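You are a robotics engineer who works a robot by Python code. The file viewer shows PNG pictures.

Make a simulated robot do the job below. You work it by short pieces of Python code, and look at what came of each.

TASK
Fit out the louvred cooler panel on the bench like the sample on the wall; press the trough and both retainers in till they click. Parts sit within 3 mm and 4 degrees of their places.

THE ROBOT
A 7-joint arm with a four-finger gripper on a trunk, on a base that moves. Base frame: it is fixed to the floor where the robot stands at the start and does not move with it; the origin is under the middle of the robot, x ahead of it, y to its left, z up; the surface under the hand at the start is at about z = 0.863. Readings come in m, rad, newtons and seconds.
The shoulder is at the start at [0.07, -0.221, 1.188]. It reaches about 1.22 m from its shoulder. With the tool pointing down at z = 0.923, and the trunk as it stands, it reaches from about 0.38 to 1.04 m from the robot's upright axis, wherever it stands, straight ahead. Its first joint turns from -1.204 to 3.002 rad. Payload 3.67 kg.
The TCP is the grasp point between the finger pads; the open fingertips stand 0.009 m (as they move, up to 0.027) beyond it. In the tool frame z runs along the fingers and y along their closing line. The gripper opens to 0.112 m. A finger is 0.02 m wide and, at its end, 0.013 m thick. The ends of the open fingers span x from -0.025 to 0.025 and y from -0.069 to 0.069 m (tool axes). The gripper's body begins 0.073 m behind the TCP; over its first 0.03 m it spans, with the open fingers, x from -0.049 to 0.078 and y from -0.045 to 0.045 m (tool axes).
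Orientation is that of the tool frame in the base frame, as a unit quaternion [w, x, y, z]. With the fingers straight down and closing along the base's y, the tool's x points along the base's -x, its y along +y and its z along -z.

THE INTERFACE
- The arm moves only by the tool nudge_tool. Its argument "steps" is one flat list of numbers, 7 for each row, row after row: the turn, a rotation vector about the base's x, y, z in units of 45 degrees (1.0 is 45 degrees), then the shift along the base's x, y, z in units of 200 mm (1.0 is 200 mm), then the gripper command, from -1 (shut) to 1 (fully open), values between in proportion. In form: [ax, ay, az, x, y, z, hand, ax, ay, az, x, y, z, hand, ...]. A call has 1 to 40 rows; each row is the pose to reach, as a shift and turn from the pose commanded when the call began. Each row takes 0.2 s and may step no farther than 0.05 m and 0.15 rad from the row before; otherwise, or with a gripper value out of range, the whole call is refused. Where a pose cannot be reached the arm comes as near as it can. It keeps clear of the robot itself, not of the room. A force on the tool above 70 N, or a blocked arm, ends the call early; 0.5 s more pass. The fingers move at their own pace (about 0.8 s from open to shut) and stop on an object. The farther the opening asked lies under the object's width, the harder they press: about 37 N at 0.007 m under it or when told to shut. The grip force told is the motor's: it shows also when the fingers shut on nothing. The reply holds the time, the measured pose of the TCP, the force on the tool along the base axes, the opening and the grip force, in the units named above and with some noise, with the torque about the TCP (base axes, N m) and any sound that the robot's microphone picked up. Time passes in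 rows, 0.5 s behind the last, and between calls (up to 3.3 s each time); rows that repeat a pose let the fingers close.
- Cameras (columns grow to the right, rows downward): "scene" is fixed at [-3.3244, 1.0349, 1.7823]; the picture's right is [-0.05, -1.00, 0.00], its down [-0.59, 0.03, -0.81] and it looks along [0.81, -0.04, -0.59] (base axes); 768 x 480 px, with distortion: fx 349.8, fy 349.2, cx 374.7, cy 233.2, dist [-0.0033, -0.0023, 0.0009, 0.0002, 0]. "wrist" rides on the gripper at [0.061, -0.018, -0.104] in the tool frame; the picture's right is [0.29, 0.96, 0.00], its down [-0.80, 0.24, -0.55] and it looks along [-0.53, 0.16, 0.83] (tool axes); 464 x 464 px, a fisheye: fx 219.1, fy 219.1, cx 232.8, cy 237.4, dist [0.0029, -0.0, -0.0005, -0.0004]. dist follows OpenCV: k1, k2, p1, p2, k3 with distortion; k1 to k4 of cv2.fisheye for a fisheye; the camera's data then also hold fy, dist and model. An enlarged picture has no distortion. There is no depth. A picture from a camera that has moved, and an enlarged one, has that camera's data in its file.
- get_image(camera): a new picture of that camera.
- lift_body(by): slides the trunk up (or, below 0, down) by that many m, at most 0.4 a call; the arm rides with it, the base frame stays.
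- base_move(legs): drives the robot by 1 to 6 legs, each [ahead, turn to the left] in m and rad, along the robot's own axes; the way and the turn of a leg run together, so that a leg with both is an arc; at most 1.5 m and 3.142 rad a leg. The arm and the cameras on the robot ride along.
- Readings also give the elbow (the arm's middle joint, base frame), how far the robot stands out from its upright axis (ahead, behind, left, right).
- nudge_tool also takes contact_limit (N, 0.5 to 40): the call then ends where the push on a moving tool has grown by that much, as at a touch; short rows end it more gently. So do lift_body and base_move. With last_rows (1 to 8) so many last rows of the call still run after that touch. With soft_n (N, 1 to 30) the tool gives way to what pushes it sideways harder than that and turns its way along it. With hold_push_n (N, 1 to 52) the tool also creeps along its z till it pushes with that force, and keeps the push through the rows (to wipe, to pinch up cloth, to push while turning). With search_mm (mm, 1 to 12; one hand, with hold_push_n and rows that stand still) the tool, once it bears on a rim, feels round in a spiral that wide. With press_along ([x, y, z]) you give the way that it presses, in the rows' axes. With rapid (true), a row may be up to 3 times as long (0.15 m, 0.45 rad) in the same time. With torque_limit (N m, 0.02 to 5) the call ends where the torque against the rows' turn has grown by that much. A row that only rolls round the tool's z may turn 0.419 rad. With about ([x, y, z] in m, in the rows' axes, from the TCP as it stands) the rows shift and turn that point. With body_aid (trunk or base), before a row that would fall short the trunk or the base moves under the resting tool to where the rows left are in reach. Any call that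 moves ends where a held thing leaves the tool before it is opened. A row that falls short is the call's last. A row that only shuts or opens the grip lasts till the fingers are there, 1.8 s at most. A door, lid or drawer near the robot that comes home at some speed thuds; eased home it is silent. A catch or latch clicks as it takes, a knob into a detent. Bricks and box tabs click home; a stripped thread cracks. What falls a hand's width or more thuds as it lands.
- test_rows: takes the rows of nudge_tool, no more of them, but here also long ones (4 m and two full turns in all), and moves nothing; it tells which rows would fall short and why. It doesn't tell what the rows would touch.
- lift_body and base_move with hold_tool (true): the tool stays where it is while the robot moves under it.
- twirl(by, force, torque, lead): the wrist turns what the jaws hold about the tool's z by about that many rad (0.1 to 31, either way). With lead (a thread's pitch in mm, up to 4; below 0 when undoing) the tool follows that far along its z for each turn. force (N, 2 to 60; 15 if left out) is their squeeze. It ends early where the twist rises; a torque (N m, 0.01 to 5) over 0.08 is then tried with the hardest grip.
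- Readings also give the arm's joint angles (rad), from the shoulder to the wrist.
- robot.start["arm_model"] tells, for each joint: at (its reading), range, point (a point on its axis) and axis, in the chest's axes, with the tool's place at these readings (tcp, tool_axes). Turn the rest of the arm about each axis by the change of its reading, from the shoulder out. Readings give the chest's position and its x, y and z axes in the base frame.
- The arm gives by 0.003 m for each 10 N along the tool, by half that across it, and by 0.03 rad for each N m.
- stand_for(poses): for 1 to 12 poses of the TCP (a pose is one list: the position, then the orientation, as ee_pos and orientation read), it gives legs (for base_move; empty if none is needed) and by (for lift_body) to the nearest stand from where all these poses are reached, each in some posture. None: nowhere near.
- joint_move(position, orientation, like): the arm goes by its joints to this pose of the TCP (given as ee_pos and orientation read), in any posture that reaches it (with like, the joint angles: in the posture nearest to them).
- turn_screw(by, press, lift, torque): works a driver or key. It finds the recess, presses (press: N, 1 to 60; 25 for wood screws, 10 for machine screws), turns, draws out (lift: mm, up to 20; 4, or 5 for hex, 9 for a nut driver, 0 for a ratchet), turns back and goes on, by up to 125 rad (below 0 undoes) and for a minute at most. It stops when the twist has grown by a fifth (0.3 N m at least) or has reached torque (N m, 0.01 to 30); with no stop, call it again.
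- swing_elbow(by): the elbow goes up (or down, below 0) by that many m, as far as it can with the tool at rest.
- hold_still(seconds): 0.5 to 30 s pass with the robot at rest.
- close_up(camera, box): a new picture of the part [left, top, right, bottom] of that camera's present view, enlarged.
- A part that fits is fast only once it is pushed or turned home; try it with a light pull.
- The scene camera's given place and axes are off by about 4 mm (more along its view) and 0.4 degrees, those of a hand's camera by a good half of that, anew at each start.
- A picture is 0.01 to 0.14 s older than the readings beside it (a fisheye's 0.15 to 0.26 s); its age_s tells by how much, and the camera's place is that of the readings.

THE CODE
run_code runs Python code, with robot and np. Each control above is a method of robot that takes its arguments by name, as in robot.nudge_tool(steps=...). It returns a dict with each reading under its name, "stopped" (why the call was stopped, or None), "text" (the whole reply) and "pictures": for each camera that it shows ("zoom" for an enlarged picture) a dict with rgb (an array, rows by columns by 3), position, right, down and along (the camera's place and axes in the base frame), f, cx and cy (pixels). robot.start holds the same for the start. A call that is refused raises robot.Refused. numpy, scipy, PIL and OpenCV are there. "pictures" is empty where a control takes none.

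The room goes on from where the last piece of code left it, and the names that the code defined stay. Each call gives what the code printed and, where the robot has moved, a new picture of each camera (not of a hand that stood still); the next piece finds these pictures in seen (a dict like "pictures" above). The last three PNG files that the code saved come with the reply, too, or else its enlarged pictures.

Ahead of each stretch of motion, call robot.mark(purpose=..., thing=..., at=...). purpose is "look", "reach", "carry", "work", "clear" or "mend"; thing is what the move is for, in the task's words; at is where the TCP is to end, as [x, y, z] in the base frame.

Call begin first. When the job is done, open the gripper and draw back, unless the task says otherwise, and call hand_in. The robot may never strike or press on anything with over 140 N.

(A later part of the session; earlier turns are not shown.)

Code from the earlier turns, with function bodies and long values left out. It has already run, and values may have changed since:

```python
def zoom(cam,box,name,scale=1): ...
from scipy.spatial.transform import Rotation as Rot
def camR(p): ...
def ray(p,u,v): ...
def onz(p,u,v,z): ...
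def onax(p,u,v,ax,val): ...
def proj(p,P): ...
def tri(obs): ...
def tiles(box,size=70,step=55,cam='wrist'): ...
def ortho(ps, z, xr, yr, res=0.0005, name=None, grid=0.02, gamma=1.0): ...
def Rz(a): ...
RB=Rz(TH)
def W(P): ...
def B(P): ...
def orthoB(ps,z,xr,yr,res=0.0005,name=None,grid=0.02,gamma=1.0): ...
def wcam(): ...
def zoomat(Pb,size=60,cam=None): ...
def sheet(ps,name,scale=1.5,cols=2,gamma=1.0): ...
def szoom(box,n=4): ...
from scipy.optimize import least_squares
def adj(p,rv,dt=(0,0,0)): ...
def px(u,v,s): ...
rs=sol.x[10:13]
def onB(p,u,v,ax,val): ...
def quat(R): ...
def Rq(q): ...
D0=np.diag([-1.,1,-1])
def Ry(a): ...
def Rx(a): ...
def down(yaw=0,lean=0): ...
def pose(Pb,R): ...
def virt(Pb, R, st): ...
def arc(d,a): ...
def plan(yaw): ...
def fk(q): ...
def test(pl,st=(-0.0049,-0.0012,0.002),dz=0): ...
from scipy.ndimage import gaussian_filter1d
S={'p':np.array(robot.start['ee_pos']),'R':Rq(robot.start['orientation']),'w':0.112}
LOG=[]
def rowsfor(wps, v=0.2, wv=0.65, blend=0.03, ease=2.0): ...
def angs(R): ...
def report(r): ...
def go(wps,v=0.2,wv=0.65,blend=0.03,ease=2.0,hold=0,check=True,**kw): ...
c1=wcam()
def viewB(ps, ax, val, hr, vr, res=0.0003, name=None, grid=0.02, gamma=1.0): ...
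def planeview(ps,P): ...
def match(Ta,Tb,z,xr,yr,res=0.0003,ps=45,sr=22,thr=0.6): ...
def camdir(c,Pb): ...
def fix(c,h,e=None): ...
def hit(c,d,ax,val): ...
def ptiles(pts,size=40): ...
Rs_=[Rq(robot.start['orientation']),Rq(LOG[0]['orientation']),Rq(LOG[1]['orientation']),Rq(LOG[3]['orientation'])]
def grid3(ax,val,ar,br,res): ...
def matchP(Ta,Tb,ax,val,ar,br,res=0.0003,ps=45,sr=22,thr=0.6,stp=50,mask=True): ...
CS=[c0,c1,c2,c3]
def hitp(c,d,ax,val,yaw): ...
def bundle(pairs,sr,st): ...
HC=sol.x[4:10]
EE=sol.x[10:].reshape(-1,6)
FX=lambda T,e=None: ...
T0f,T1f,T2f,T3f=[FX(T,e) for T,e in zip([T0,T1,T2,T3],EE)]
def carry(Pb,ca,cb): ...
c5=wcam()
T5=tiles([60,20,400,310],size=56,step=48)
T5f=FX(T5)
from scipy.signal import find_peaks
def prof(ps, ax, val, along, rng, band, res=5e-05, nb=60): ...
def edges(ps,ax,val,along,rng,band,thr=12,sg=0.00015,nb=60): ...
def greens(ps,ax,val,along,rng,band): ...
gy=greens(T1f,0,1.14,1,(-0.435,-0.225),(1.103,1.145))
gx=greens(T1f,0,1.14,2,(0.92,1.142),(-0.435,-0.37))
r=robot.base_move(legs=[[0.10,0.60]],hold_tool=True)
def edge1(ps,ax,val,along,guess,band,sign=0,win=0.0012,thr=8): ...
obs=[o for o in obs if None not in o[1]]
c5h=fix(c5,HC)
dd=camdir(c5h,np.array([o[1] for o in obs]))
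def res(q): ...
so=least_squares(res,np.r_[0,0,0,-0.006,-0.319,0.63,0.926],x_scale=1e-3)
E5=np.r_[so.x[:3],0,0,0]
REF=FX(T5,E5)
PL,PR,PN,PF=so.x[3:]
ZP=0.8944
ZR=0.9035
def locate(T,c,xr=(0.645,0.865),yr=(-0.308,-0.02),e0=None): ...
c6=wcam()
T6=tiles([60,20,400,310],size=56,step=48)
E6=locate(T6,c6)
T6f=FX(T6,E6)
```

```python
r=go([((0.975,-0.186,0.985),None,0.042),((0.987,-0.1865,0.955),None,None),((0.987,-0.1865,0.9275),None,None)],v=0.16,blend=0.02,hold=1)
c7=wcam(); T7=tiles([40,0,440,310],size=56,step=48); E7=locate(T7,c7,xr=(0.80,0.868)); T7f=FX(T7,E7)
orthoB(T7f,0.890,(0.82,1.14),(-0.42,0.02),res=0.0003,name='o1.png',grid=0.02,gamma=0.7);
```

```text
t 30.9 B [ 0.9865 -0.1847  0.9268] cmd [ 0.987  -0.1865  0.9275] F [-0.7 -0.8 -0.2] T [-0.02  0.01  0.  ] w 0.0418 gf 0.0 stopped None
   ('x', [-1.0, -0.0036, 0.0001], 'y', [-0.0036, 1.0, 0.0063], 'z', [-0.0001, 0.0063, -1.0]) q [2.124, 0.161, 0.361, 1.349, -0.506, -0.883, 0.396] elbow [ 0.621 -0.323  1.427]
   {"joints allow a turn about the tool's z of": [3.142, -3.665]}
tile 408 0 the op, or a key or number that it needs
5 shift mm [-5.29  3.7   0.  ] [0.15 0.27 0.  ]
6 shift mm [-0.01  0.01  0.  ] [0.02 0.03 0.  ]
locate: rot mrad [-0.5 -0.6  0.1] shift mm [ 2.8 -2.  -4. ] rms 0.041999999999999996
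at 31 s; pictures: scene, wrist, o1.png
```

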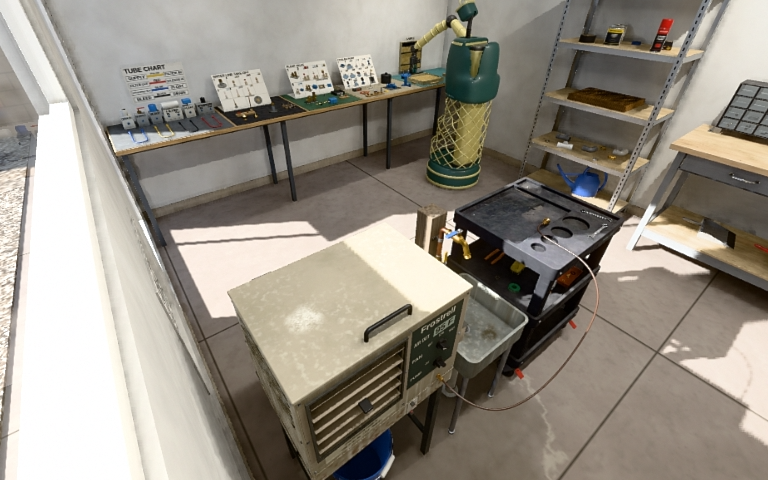

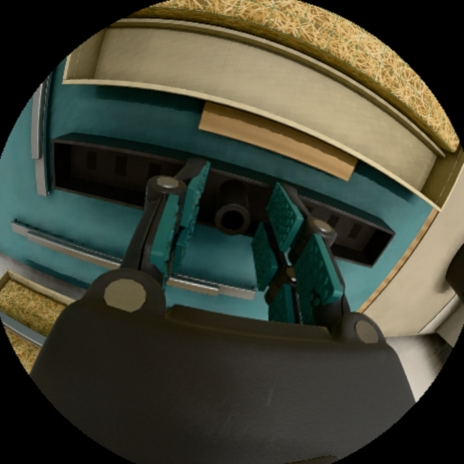

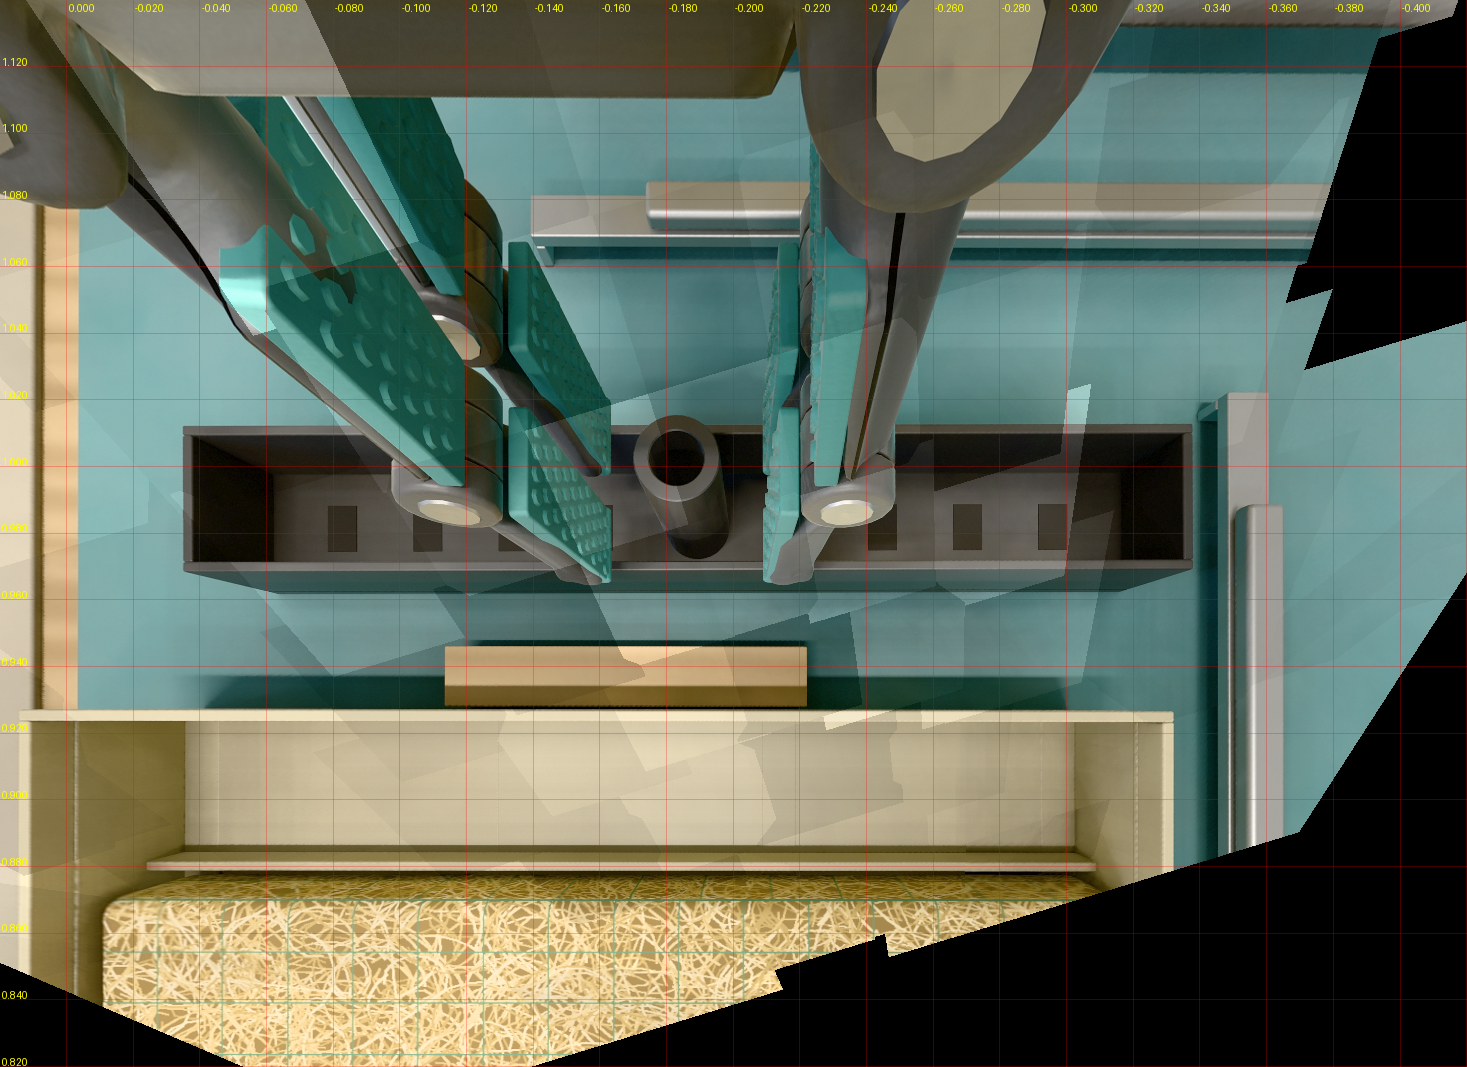

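```python
def beige(ps,P):
    c=planeview(ps,W(np.array(P))[None]).astype(int)[0]
    return np.all((c[:,0]>=c[:,1])&(c[:,0]-c[:,2]>15)&(c[:,0]>110))
def rimobs(ps,win):
    o=[]
    for k,val,sg,inw in((1,PL,-1,-0.0015),(1,PR,1,0.0015)):
        for x in (0.645,0.665,0.715,0.735,0.755,0.775,0.795,0.835,0.855,0.875,0.895,0.912):
            e=edge1(ps,2,ZR,1,val,(x-0.005,x+0.005),sg,win,25)
            if e is not None and beige(ps,[[x+d,e+inw,ZR] for d in(-0.005,0,0.005)]): o.append((1,val,[x,e,ZR]))
    for k,val,sg,inw in((0,PN,1,0.0015),(0,PF,-1,-0.0015)):
        for y in np.linspace(PL-0.012,PR+0.012,15):
            e=edge1(ps,2,ZR,0,val,(y-0.005,y+0.005),sg,win,25)
            if e is not None and beige(ps,[[e+inw,y+d,ZR] for d in(-0.005,0,0.005)]): o.append((0,val,[e,y,ZR]))
    return o
def locate(T,c,xr=(0.645,0.865),yr=(-0.308,-0.02),e0=None):
    e=np.zeros(6) if e0 is None else e0
    for it in range(3):
        sr=34 if it==0 else 6; m=sr*0.0003; Tf=FX(T,e); cf=fix(c,HC,e)
        M=matchP(REF,Tf,2,ZP,(xr[0]-m,xr[1]+m),(yr[0]-m,yr[1]+m),res=0.0003,ps=28,sr=sr,stp=40,thr=0.75)
        d=camdir(cf,M[:,1]); O=rimobs(Tf,0.0012 if it==1 else 0.0006) if it else []
        if O: do=camdir(cf,np.array([o[2] for o in O])); ks=[o[0] for o in O]; vs=np.array([o[1] for o in O])
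        def f(q):
            cc=fix(c,HC,q); r=[((hit(cc,d,2,ZP)-M[:,0])[:,:2]/1e-4).ravel(),q[:3]/0.01,q[3:]/0.005]
            if O: r.append((hit(cc,do,2,ZR)[np.arange(len(O)),ks]-vs)/1e-4)
            return np.concatenate(r)
        so=least_squares(f,e,x_scale=1e-3,loss='soft_l1'); e=so.x
    print('locate: rim pts',len(O),'rot mrad',(B(e[:3])*1000).round(1),'shift mm',(B(e[3:])*1000).round(1),'rms mm %.3f'%(np.sqrt(np.mean(so.fun**2))/10))
    return e
E7=locate(T7,c7,xr=(0.80,0.866)); T7f=FX(T7,E7)
RCT=Rot.from_matrix([R.T@camR(c) for R,c in zip(Rs_,CS)]).mean().as_matrix(); PCT=np.array([0.0612,-0.0179,-0.1038])
def tool(c,e):
    # tool pose in panel (bench) axes, from a located picture
    cf=fix(c,HC,e); Rc=camR(cf)@Rot.from_rotvec(HC[:3]).as_matrix().T; R=Rc@RCT.T
    return B(cf['position']-Rc@HC[3:]-R@PCT),RB.T@R
for c,e in((c5,E5),(c6,E6),(c7,E7)):
    p,R=tool(c,e); print(p.round(4),(Rot.from_matrix(R@D0.T).as_rotvec()*1000).round(1))
for y in (-0.05,-0.08,-0.27,-0.32): print(y,edges(T7f,2,0.890,0,(0.958,1.016),(y-0.005,y+0.005),15))
print(edges(T7f,2,0.890,1,(-0.07,-0.03),(0.975,0.985),10),edges(T7f,2,0.890,1,(-0.342,-0.31),(0.975,0.985),10))
for y in (-0.1,-0.15,-0.31): print(y,edges(T6f,2,0.890,0,(0.94,1.016),(y-0.005,y+0.005),15))
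```

```text
8 shift mm [-5.2   3.61  0.  ] [0.19 0.45 0.  ]
8 shift mm [0. 0. 0.] [0.02 0.05 0.  ]
8 shift mm [-0.04 -0.    0.  ] [0.04 0.06 0.  ]
locate: rim pts 20 rot mrad [-2.7 -8.9  1.6] shift mm [ 1.6 -1.5 -3.4] rms mm 0.141
[ 0.7726 -0.1673  1.0294] [-4.4  1.9 -1.6]
[ 0.7732 -0.1658  1.0292] [-0.9 -4.5  7.7]
[ 0.9906 -0.187   0.9266] [ 1.4 -8.8  3.2]
-0.05 [(0.9645, -34), (0.9687, 71), (0.9692, -15), (0.9715, -128), (1.0098, 96), (1.0105, -18), (1.0127, 169)]
-0.08 [(0.9619, -120), (0.9625, -27), (0.9628, 25), (0.9688, 104), (0.9693, -18), (0.9713, -58), (0.9746, -46), (0.9886, 38), (0.998, -24), (1.01, 117), (1.0107, -25), (1.0129, 96)]
-0.27 [(0.9601, 17), (0.9628, -112), (0.9633, -31), (0.9637, 38), (0.9698, 101), (0.9702, -26), (0.9722, -72), (0.9755, -77), (0.9895, 59), (1.011, 69), (1.0116, -26), (1.0138, 81)]
-0.32 [(0.9631, -26), (0.97, 57), (0.9727, -66), (1.0113, 57), (1.0141, 115)]
[(-0.061, -18), (-0.0364, 72), (-0.0338, 142)] [(-0.3406, 25), (-0.3387, -71), (-0.3366, 13), (-0.336, -49), (-0.317, 10)]
-0.1 [(0.9401, -19), (0.9418, -79), (0.9447, 46), (0.9455, -47), (0.9681, 106), (0.969, -45), (0.9711, -69), (0.9728, 23), (0.9826, -17), (1.0092, 96), (1.0102, -41), (1.0122, 71)]
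-0.15 [(0.9401, -20), (0.942, -79), (0.9449, 59), (0.9457, -60), (0.9683, 127), (0.9691, -74), (0.9713, -63), (0.973, 21), (0.9829, -32), (1.0093, 123), (1.0103, -71), (1.0124, 103)]
-0.31 [(0.9402, 16), (0.9427, -86), (0.9456, 37), (0.9463, -40), (0.9689, 74), (0.9698, -27), (0.9719, -44)]
at 31 s; pictures: none, as the robot has not moved
```

```python
print('bay',edges(T7f,2,0.8691,0,(0.868,0.885),(-0.10,-0.06),15),edges(T7f,2,ZR,0,(0.92,0.93),(-0.10,-0.06),15),edges(T7f,2,0.8691,1,(-0.015,-0.005),(0.89,0.91),15),edges(T7f,2,0.8691,1,(-0.322,-0.31),(0.89,0.91),8))
r=go([((0.987,-0.1865,0.9275),None,0.008)],ease=0)
assert 0.016<r['gripper_width']<0.025
robot.mark(purpose='carry',thing='trough',at=W((0.898,-0.1635,0.935)).tolist())
r=go([((0.985,-0.186,0.982),None,None),((0.905,-0.165,0.985),None,None),((0.8975,-0.1635,0.975),Rz(-0.0047)@down(),None)],v=0.12,blend=0.02,hold=1)
c8=wcam(); T8=tiles([40,0,420,290],size=56,step=48); E8=locate(T8,c8,xr=(0.70,0.866)); T8f=FX(T8,E8)
p8,R8=tool(c8,E8); print(p8.round(4),(Rot.from_matrix(R8@D0.T).as_rotvec()*1000).round(1))
orthoB(T8f,0.890+p8[2]-0.9266,(0.84,0.96),(-0.34,0.02),res=0.00025,name='o1.png',grid=0.02,gamma=0.7);
s8=adj(szoom([404,58,450,86]),rs); sheet([s8],'z3.png',1.8,1,0.8)
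```

```text
bay [(0.8684, -29), (0.8715, 301), (0.8746, -143), (0.8778, -95), (0.8804, 210)] [(0.924, 174), (0.9269, -204), (0.9273, -211)] [(-0.0098, -74)] [(-0.3177, -9), (-0.317, 52), (-0.3151, 8)]
t 31.9 B [ 0.9862 -0.1846  0.927 ] cmd [ 0.987  -0.1865  0.9275] F [-1.4  1.5  0.8] T [-0.02  0.1  -0.02] w 0.0182 gf 35.0 stopped None
   ('x', [-1.0, -0.0036, 0.0026], 'y', [-0.0035, 1.0, 0.005], 'z', [-0.0026, 0.005, -1.0]) q [2.124, 0.161, 0.361, 1.349, -0.506, -0.885, 0.396] elbow [ 0.622 -0.323  1.431]
   {'mean force': [0.01, 0.0, -0.2], "joints allow a turn about the tool's z of": [3.142, -3.665]}
t 33.2 B [ 0.964  -0.1788  0.9835] cmd [ 0.964  -0.1788  0.9835] F [-1.1  0.4  0.7] T [0.01 0.   0.  ] w 0.0079 gf 0.0 stopped stopped in row 5: the held thing left the tool; the commanded pose is now the measured one
   ('x', [-1.0, -0.0036, 0.0001], 'y', [-0.0036, 1.0, 0.0063], 'z', [-0.0001, 0.0063, -1.0]) q [2.222, 0.175, 0.375, 1.429, -0.508, -0.909, 0.424] elbow [ 0.592 -0.33   1.474]
   {"joints allow a turn about the tool's z of": [3.142, -3.665], 'stopped in row 5': 'the held thing left the tool; the commanded pose is now the measured one'}
none
Traceback (most recent call last):
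  File "code30", line 7, in <module>
    c8=wcam(); T8=tiles([40,0,420,290],size=56,step=48); E8=locate(T8,c8,xr=(0.70,0.866)); T8f=FX(T8,E8)
                                                            ~~~~~~^^^^^^^^^^^^^^^^^^^^^^^
  File "code29", line 21, in locate
    d=camdir(cf,M[:,1]); O=rimobs(Tf,0.0012 if it==1 else 0.0006) if it else []
                ~^^^^^
IndexError: too many indices for array: array is 1-dimensional, but 2 were indexed
at 33 s; pictures: scene, wrist, 490_zoom.png, 491_zoom.png, 492_zoom.png
```

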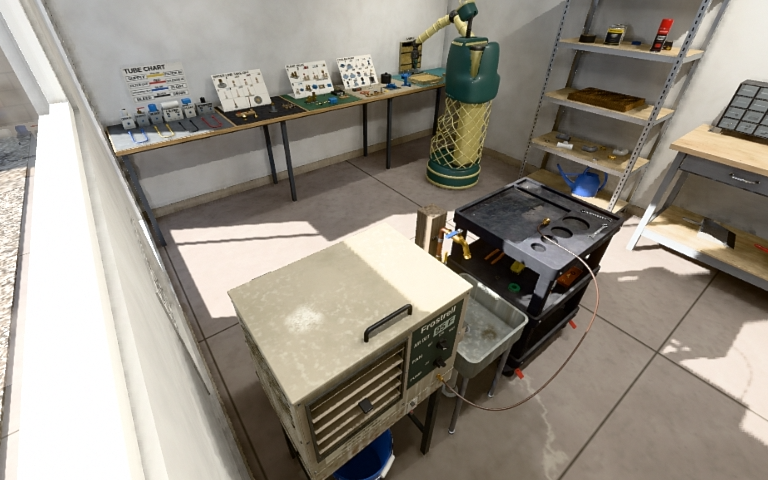

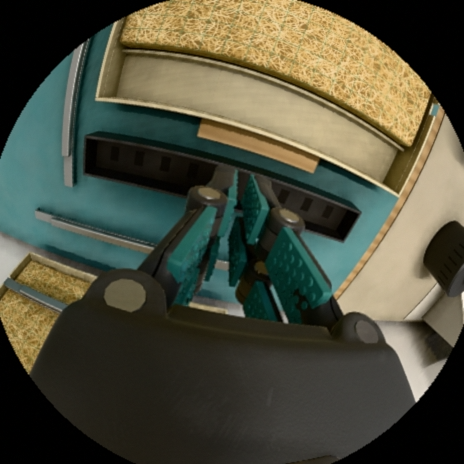

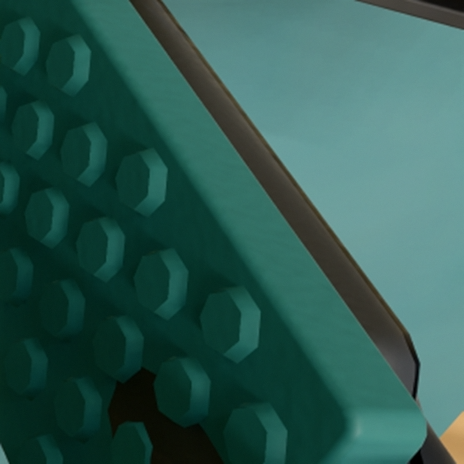

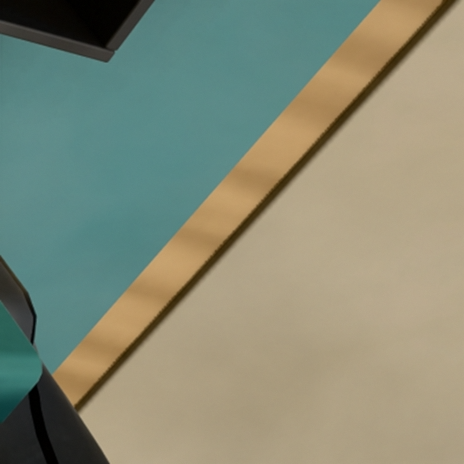

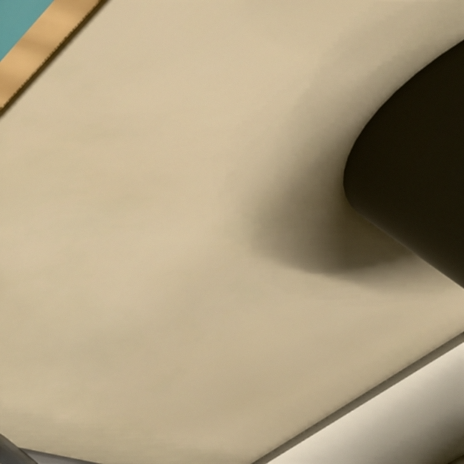

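```python
print(LOG[-1]['text']); print(B(c8['position']),c8['age_s'], B(T8[0]['position']))
T8f=FX(T8)
orthoB(T8f,0.890,(0.78,1.14),(-0.42,0.02),res=0.0003,name='o1.png',grid=0.02,gamma=0.7);
s8=adj(szoom([396,54,436,79]),rs); sheet([s8],'z3.png',1.8,1,0.7)
```

```text
time_s: 33.2
ee_pos: [0.895, 0.4002, 0.9835]
orientation: [-0.001, -0.299, 0.954, 0.003]
force: [-1.1, -0.3, 0.7]
torque: [0.01, 0.01, 0.0]
gripper_width: 0.0079
grasp_force: 0.0
joint angles: [2.222, 0.175, 0.375, 1.429, -0.508, -0.909, 0.424]
elbow: [0.6747, 0.0648, 1.4739]
joints allow a turn about the tool's z of: [3.142, -3.665]
trunk travel left (down, up): [-0.636, 0.204]
robot x, y, heading: [0.0919, 0.0334, 0.595]
stands out: [0.937, 0.28, 0.3, 0.381]
chest position: [0.0947, 0.0284, 1.1891]
chest axes: [[0.8251, 0.565, 0.0002], [-0.565, 0.8251, 0.0002], [-0.0001, -0.0002, 1.0]]
stopped in row 5: the held thing left the tool; the commanded pose is now the measured one
[ 0.90337295 -0.19653448  1.0869    ] 0.236 [ 0.90337295 -0.19653448  1.0869    ]
at 33 s; pictures: o1.png, z3.png
```

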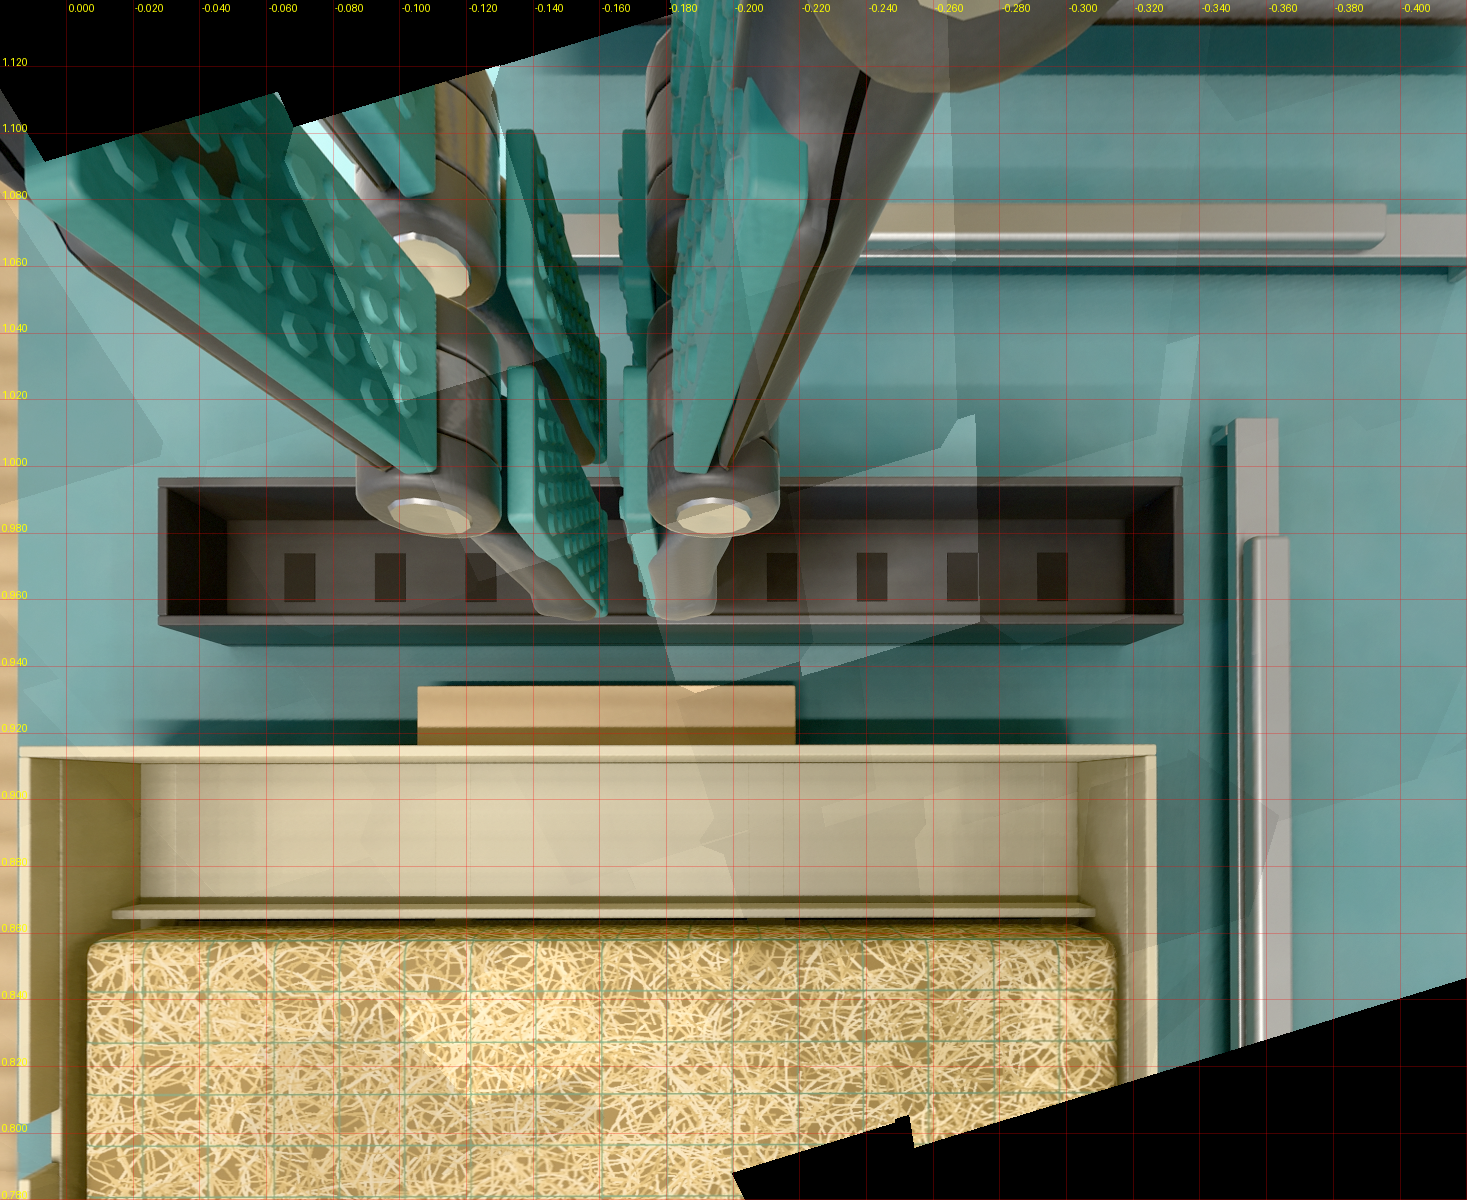

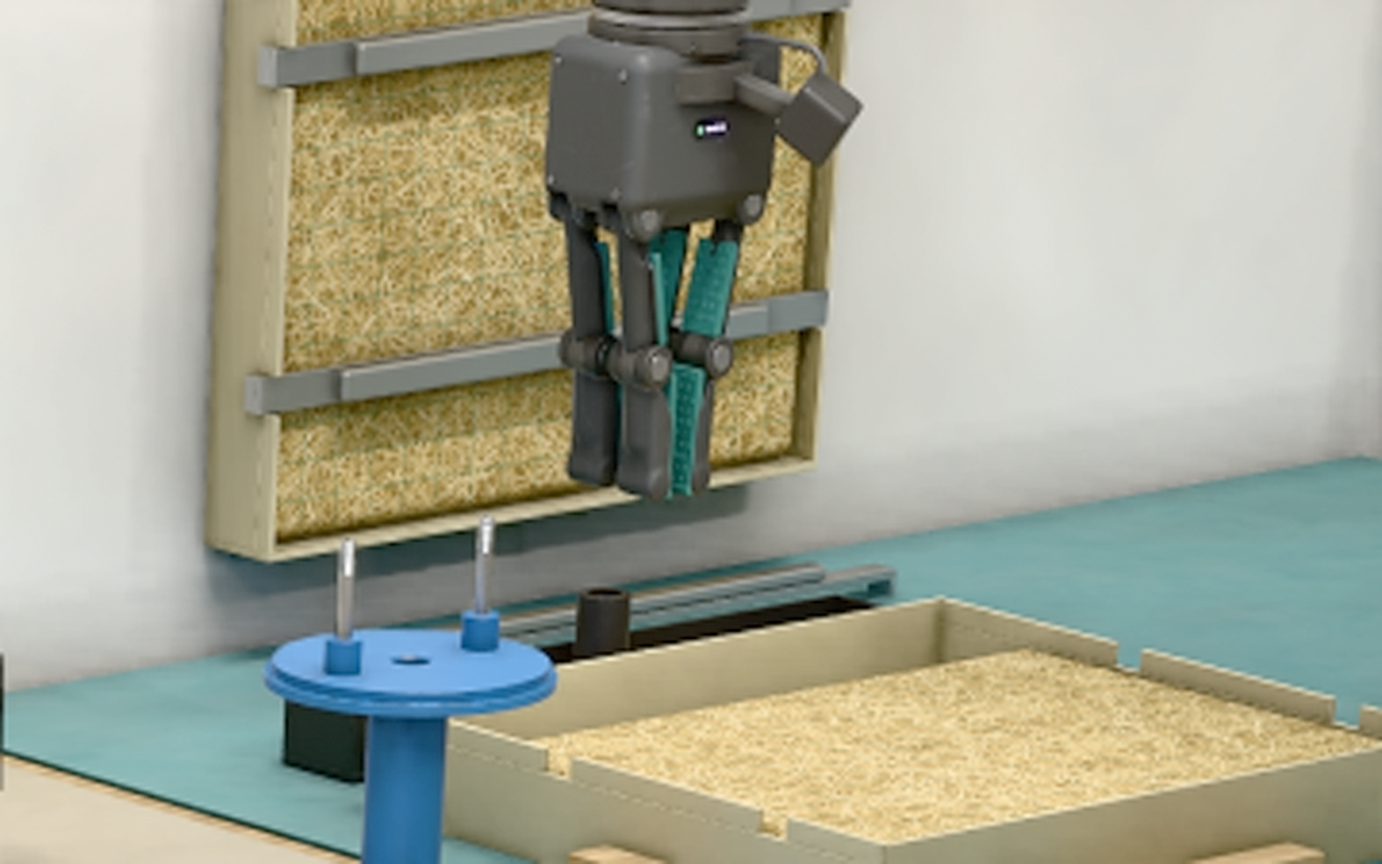

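```python
E8=locate(T8,c8,xr=(0.76,0.866),e0=np.r_[0,0,0,W([0.011,-0.005,-0.002])]); T8f=FX(T8,E8)
for y in (-0.05,-0.08,-0.27,-0.32): print(y,edges(T8f,2,0.890,0,(0.958,1.016),(y-0.005,y+0.005),25))
print(edges(T8f,2,0.890,1,(-0.045,-0.025),(0.975,0.985),10),edges(T8f,2,0.890,1,(-0.345,-0.33),(0.975,0.985),10))
keep=dict(S); S.update(p=W((0.987,-0.1865,0.9275)),R=down(),w=0.008)
rows,_=rowsfor([((0.985,-0.186,0.982),None,None),((0.905,-0.165,0.985),None,None),((0.8975,-0.1635,0.975),Rz(-0.0047)@down(),None)],v=0.12,blend=0.02); S.update(keep)
print((B(rows[:,3:6])*200).round(1)); print([repr(float(x)) for x in rows[:,6]],0.008/0.056-1)
viewB(T7f,1,-0.166,(0.955,1.03),(0.885,0.96),res=0.00008,name='o1.png',grid=0.005,gamma=0.6);
```

```text
48 shift mm [-1.3 -1.2  0. ] [0.38 0.36 0.  ]
48 shift mm [ 0.   -0.01  0.  ] [0.04 0.05 0.  ]
48 shift mm [-0.04 -0.01  0.  ] [0.05 0.06 0.  ]
locate: rim pts 25 rot mrad [-1.8 -3.3 -1.9] shift mm [11.1 -3.4 -2.5] rms mm 0.116
-0.05 [(0.96, -26), (0.964, 85), (0.9667, -101), (1.005, 114), (1.0056, -31), (1.0078, 164)]
-0.08 [(0.964, 118), (0.9667, -89), (0.9675, 40), (0.9707, -29), (0.995, -32), (1.005, 125), (1.0056, -38), (1.0078, 98)]
-0.27 [(0.964, 120), (0.9644, -27), (0.9666, -90), (0.9673, 36), (0.9706, -66), (0.9852, 51), (1.0049, 121), (1.0056, -36), (1.0078, 92)]
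-0.32 [(0.964, 67), (0.9667, -77), (1.005, 86), (1.0077, 121)]
[(-0.0358, 80), (-0.0332, 138)] [(-0.3448, 11), (-0.3374, -88), (-0.3353, 12), (-0.3345, -53)]
[[ -0.2   0.    5.3]
 [ -0.8   0.2  21.4]
 [ -2.1   0.5  42.2]
 [-12.2   3.2  54. ]
 [-32.1   8.4  55.6]
 [-52.8  13.8  56.4]
 [-73.1  19.1  56.3]
 [-85.9  22.2  50.7]
 [-89.5  23.   47.5]]
['-0.8571428571428572', '-0.8571428571428572', '-0.8571428571428572', '-0.8571428571428572', '-0.8571428571428572', '-0.8571428571428572', '-0.8571428571428572', '-0.8571428571428572', '-0.8571428571428572'] -0.8571428571428572
at 33 s; pictures: o1.png
```

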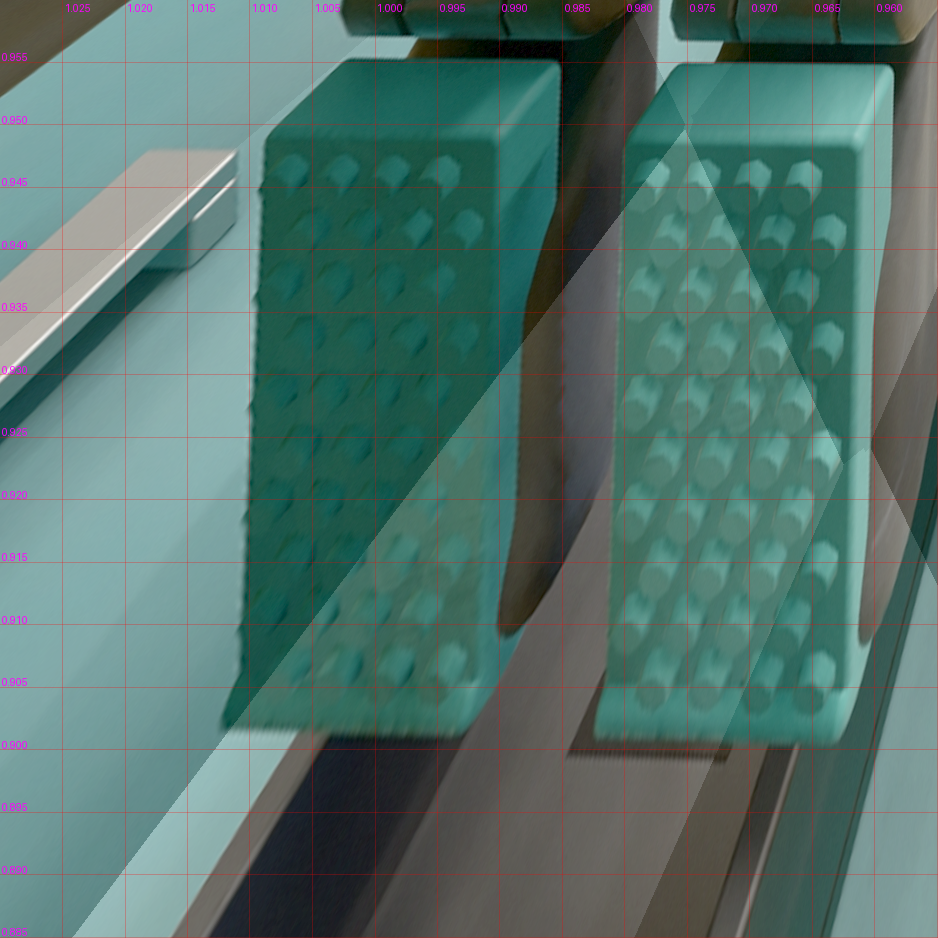

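```python
robot.mark(purpose='mend',thing='trough',at=W((0.9825,-0.185,0.920)).tolist())
S['R']=down()
r=go([((0.9825,-0.185,0.962),None,0.042),((0.9825,-0.185,0.9205),None,None)],v=0.1,blend=0.015,hold=1)
c9=wcam(); T9=tiles([40,0,430,260],size=56,step=48); E9=locate(T9,c9,xr=(0.80,0.866),e0=E7); T9f=FX(T9,E9)
p9,R9=tool(c9,E9); print(p9.round(4),(Rot.from_matrix(R9@D0.T).as_rotvec()*1000).round(1))
orthoB(T9f,0.890,(0.90,1.03),(-0.36,0.0),res=0.00025,name='o1.png',grid=0.02,gamma=0.7);
```

```text
t 35.1 B [ 0.9818 -0.1865  0.919 ] cmd [ 0.9825 -0.185   0.9205] F [-0.4  0.5  0. ] T [0.   0.04 0.  ] w 0.0405 gf 0.0 stopped None
   ('x', [-1.0, -0.0036, 0.0001], 'y', [-0.0036, 1.0, 0.0063], 'z', [-0.0001, 0.0063, -1.0]) q [2.121, 0.159, 0.356, 1.365, -0.508, -0.862, 0.4] elbow [ 0.623 -0.321  1.428]
   {"joints allow a turn about the tool's z of": [3.316, -3.665]}
7 shift mm [ 0.77 -3.95  0.  ] [0.16 0.27 0.  ]
7 shift mm [0. 0. 0.] [0.01 0.05 0.  ]
7 shift mm [-0.05 -0.    0.  ] [0.06 0.06 0.  ]
locate: rim pts 19 rot mrad [-1.3 -9.8 -1.9] shift mm [ 1.8  1.1 -1.2] rms mm 0.076
[ 0.9868 -0.1862  0.9194] [  2.7 -13.2   3.2]
at 35 s; pictures: scene, wrist, o1.png
```

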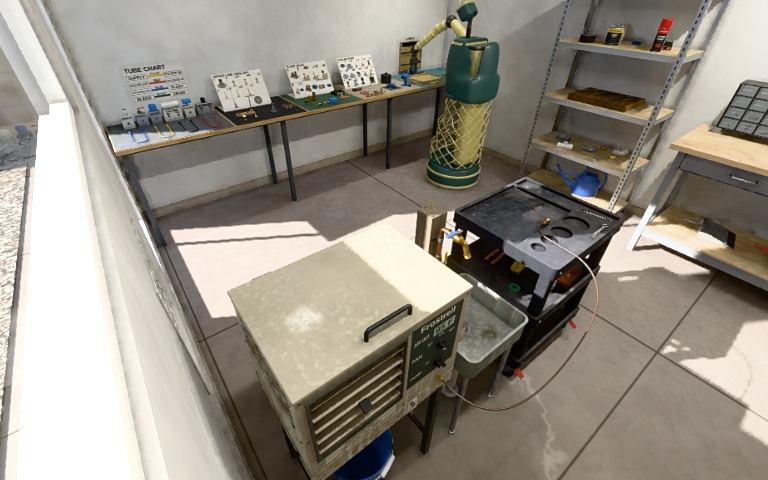

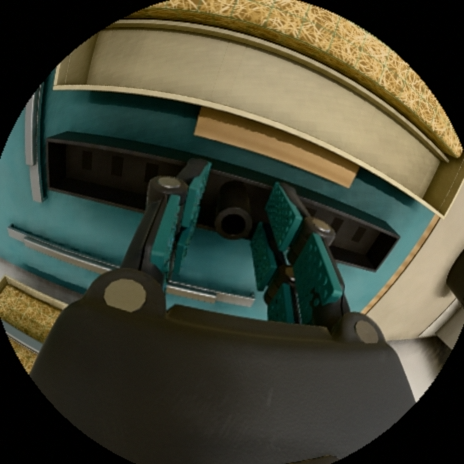

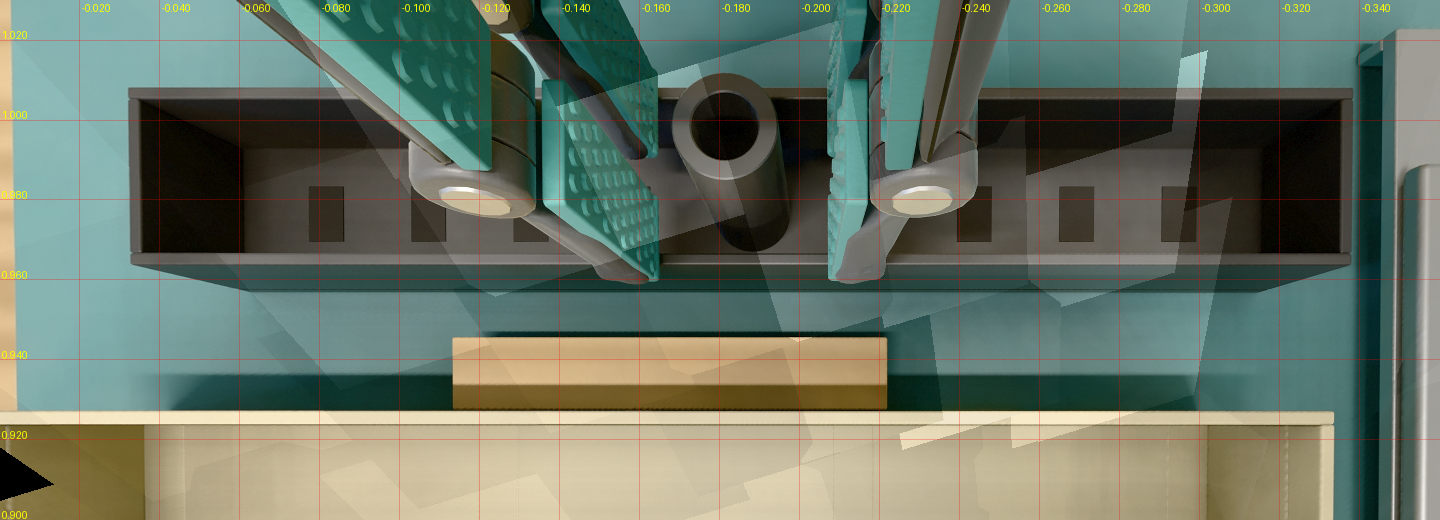

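```python
def trough_in_hand():
    c=wcam(); ps=[robot.close_up(camera='wrist',box=b)['pictures']['zoom'] for b in([30,115,110,195],[350,205,420,285])]
    ref=fix(c9,HC,E9); out=[]
    for p in ps:
        q=dict(p)
        for k in('position','right','down','along'): q[k]=ref[k]
        out.append(q)
    print(' L',edges(out,2,0.890,1,(-0.055,-0.02),(0.978,0.992),40),'R',edges(out,2,0.890,1,(-0.35,-0.322),(0.978,0.992),40))
    print('  xL',edges(out,2,0.890,0,(0.955,1.016),(-0.055,-0.048),50),'xR',edges(out,2,0.890,0,(0.955,1.016),(-0.322,-0.316),50))
    return out
r=go([((0.9825,-0.185,0.9205),None,0.0)],ease=0)
h0=trough_in_hand()
r=go([((0.9825,-0.185,0.9325),None,None)],v=0.04,ease=1)
h1=trough_in_hand(); sheet(h0+h1,'z1.png',1,2,0.6)
```

```text
t 36.0 B [ 0.9827 -0.1852  0.9201] cmd [ 0.9825 -0.185   0.9205] F [1.6 0.4 1.3] T [-0.02 -0.02 -0.02] w 0.0179 gf 36.3 stopped None
   ('x', [-1.0, -0.001, -0.0024], 'y', [-0.0011, 1.0, 0.0076], 'z', [0.0024, 0.0076, -1.0]) q [2.122, 0.159, 0.356, 1.365, -0.508, -0.862, 0.4] elbow [ 0.617 -0.323  1.429]
   {'mean force': [0.53, -0.03, 0.17], "joints allow a turn about the tool's z of": [3.316, -3.665]}
 L [(-0.0363, 65), (-0.0336, 143)] R [(-0.3497, 73), (-0.3491, -106), (-0.3457, -84), (-0.3363, -41)]
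  xL [(0.9588, -50), (0.9629, 67), (0.9657, -101), (1.0041, 92), (1.007, 143)] xR [(0.9615, 51), (0.9642, -62), (1.0028, 55), (1.0056, 79)]
t 37.1 B [ 0.9837 -0.1849  0.9311] cmd [ 0.9825 -0.185   0.9325] F [-0.9  0.3 -0.9] T [ 0.   -0.01 -0.01] w 0.0179 gf 36.8 stopped None
   ('x', [-1.0, -0.0036, 0.0001], 'y', [-0.0036, 1.0, 0.0063], 'z', [-0.0001, 0.0063, -1.0]) q [2.136, 0.161, 0.358, 1.365, -0.503, -0.878, 0.396] elbow [ 0.616 -0.325  1.433]
   {"joints allow a turn about the tool's z of": [3.142, -3.665]}
 L [(-0.0362, 67), (-0.0336, 148)] R [(-0.3391, -168), (-0.3363, -49)]
  xL [(0.9586, -54), (0.9628, 64), (0.9656, -108), (1.0041, 96), (1.007, 154)] xR [(0.9616, 58), (0.9643, -80), (1.0029, 66), (1.0057, 99)]
at 37 s; pictures: scene, wrist, z1.png
```

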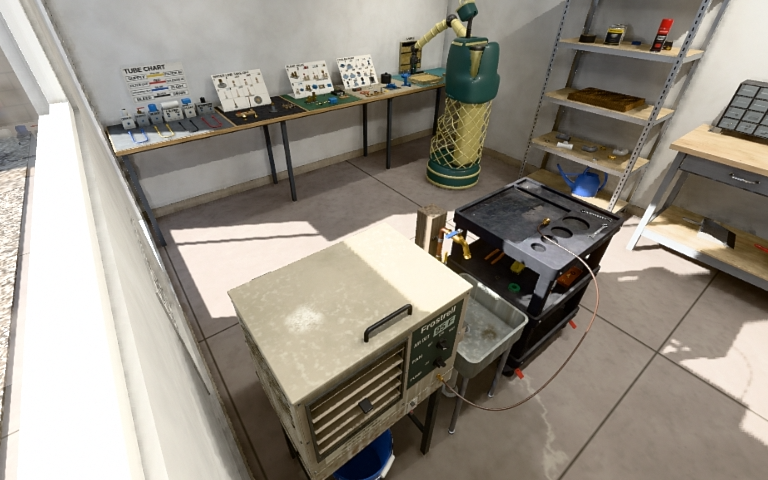

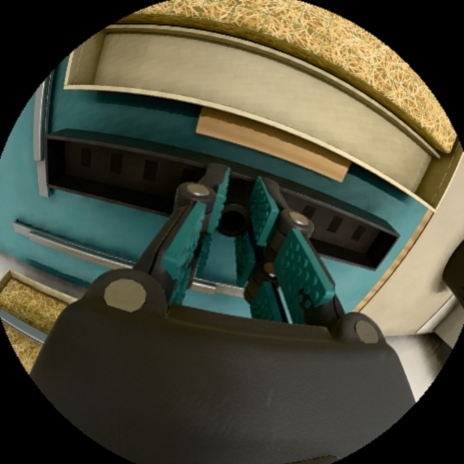

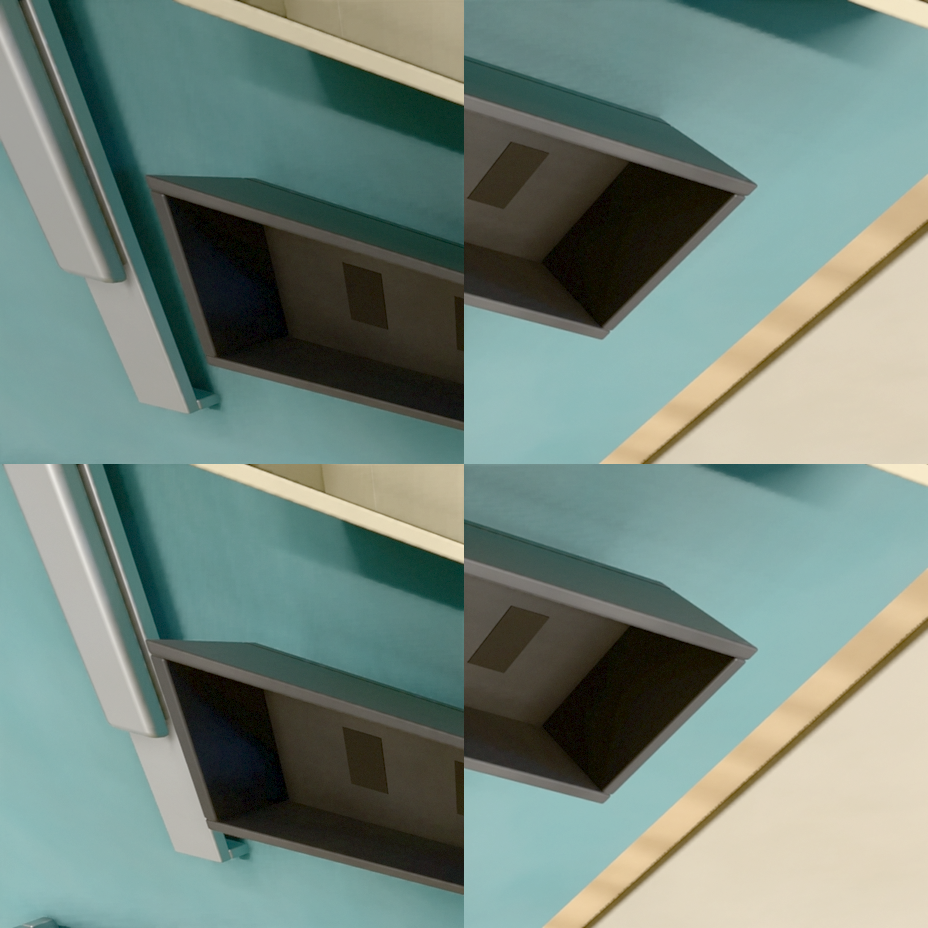

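```python
robot.mark(purpose='carry',thing='trough',at=W((0.899,-0.162,0.932)).tolist())
r=go([((0.981,-0.1845,0.975),None,None),((0.906,-0.164,0.977),None,None),((0.8991,-0.1621,0.9665),Rz(0.0045)@down(),None)],v=0.09,blend=0.02,hold=1)
h2=trough_in_hand()
c10=wcam(); T10=tiles([40,0,430,260],size=56,step=48); E10=locate(T10,c10,xr=(0.70,0.866)); T10f=FX(T10,E10)
def showtool(c,e):
    p,R=tool(c,e); print('tool in panel',p.round(4),(Rot.from_matrix(R@(RB.T@S['R']).T).as_rotvec()*1000).round(1),'minus cmd',((p-B(S['p']))*1000).round(1)); return p,R
p10,R10=showtool(c10,E10)
zt=0.890+p10[2]-p9[2]; print(zt)
for y in (-0.025,-0.06,-0.27,-0.30): print(y,edges(T10f,2,zt,0,(0.865,0.93),(y-0.005,y+0.005),45))
print(edges(T10f,2,zt,1,(-0.025,-0.0),(0.89,0.91),30),edges(T10f,2,zt,1,(-0.325,-0.305),(0.89,0.91),30))
orthoB(T10f,zt,(0.84,0.96),(-0.34,0.02),res=0.00025,name='o1.png',grid=0.02,gamma=0.7);
s8=adj(szoom([398,56,438,81]),rs); sheet([s8],'z3.png',1.8,1,0.8)
```

```text
t 39.4 B [ 0.8998 -0.162   0.9654] cmd [ 0.8991 -0.1621  0.9665] F [-0.  -0.6 -1.4] T [0.03 0.06 0.02] w 0.0179 gf 36.4 stopped None
   ('x', [-1.0, -0.0036, 0.0014], 'y', [-0.0036, 1.0, 0.0088], 'z', [-0.0015, 0.0088, -1.0]) q [2.292, 0.162, 0.353, 1.625, -0.524, -0.789, 0.501] elbow [ 0.573 -0.327  1.505]
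   {"joints allow a turn about the tool's z of": [2.618, -3.84]}
 L [(-0.0362, 76), (-0.0335, 236)] R [(-0.341, 60), (-0.3391, -184), (-0.3362, -46)]
  xL [(0.9593, -77), (0.9656, -109), (1.0041, 100), (1.007, 174)] xR [(0.9643, -71), (1.0029, 64), (1.0056, 84)]
137 shift mm [-4.84  2.2   0.  ] [0.27 0.26 0.  ]
137 shift mm [ 0. -0.  0.] [0.04 0.04 0.  ]
137 shift mm [-0. -0.  0.] [0.04 0.05 0.  ]
locate: rim pts 12 rot mrad [-5.2 -4.6 -1.2] shift mm [ 3.9 -1.1  0.6] rms mm 0.043
tool in panel [ 0.9043 -0.1638  0.966 ] [ 2.3 -4.1 -1. ] minus cmd [ 5.2 -1.7 -0.5]
0.936560747499742
-0.025 [(0.877, -49), (0.8829, -98), (0.9212, 100), (0.924, 297)]
-0.06 [(0.88, 69), (0.8824, -50), (0.8858, -46), (0.921, 111), (0.9239, 162)]
-0.27 [(0.8668, -114), (0.8673, 61), (0.8791, 55), (0.8849, -45), (0.9202, 80), (0.923, 180)]
-0.3 [(0.8817, -69), (0.9203, 62)]
[(-0.0139, 78), (-0.0113, 240)] [(-0.3187, 58), (-0.3168, -204), (-0.3138, -42)]
at 39 s; pictures: scene, wrist, o1.png, z3.png
```

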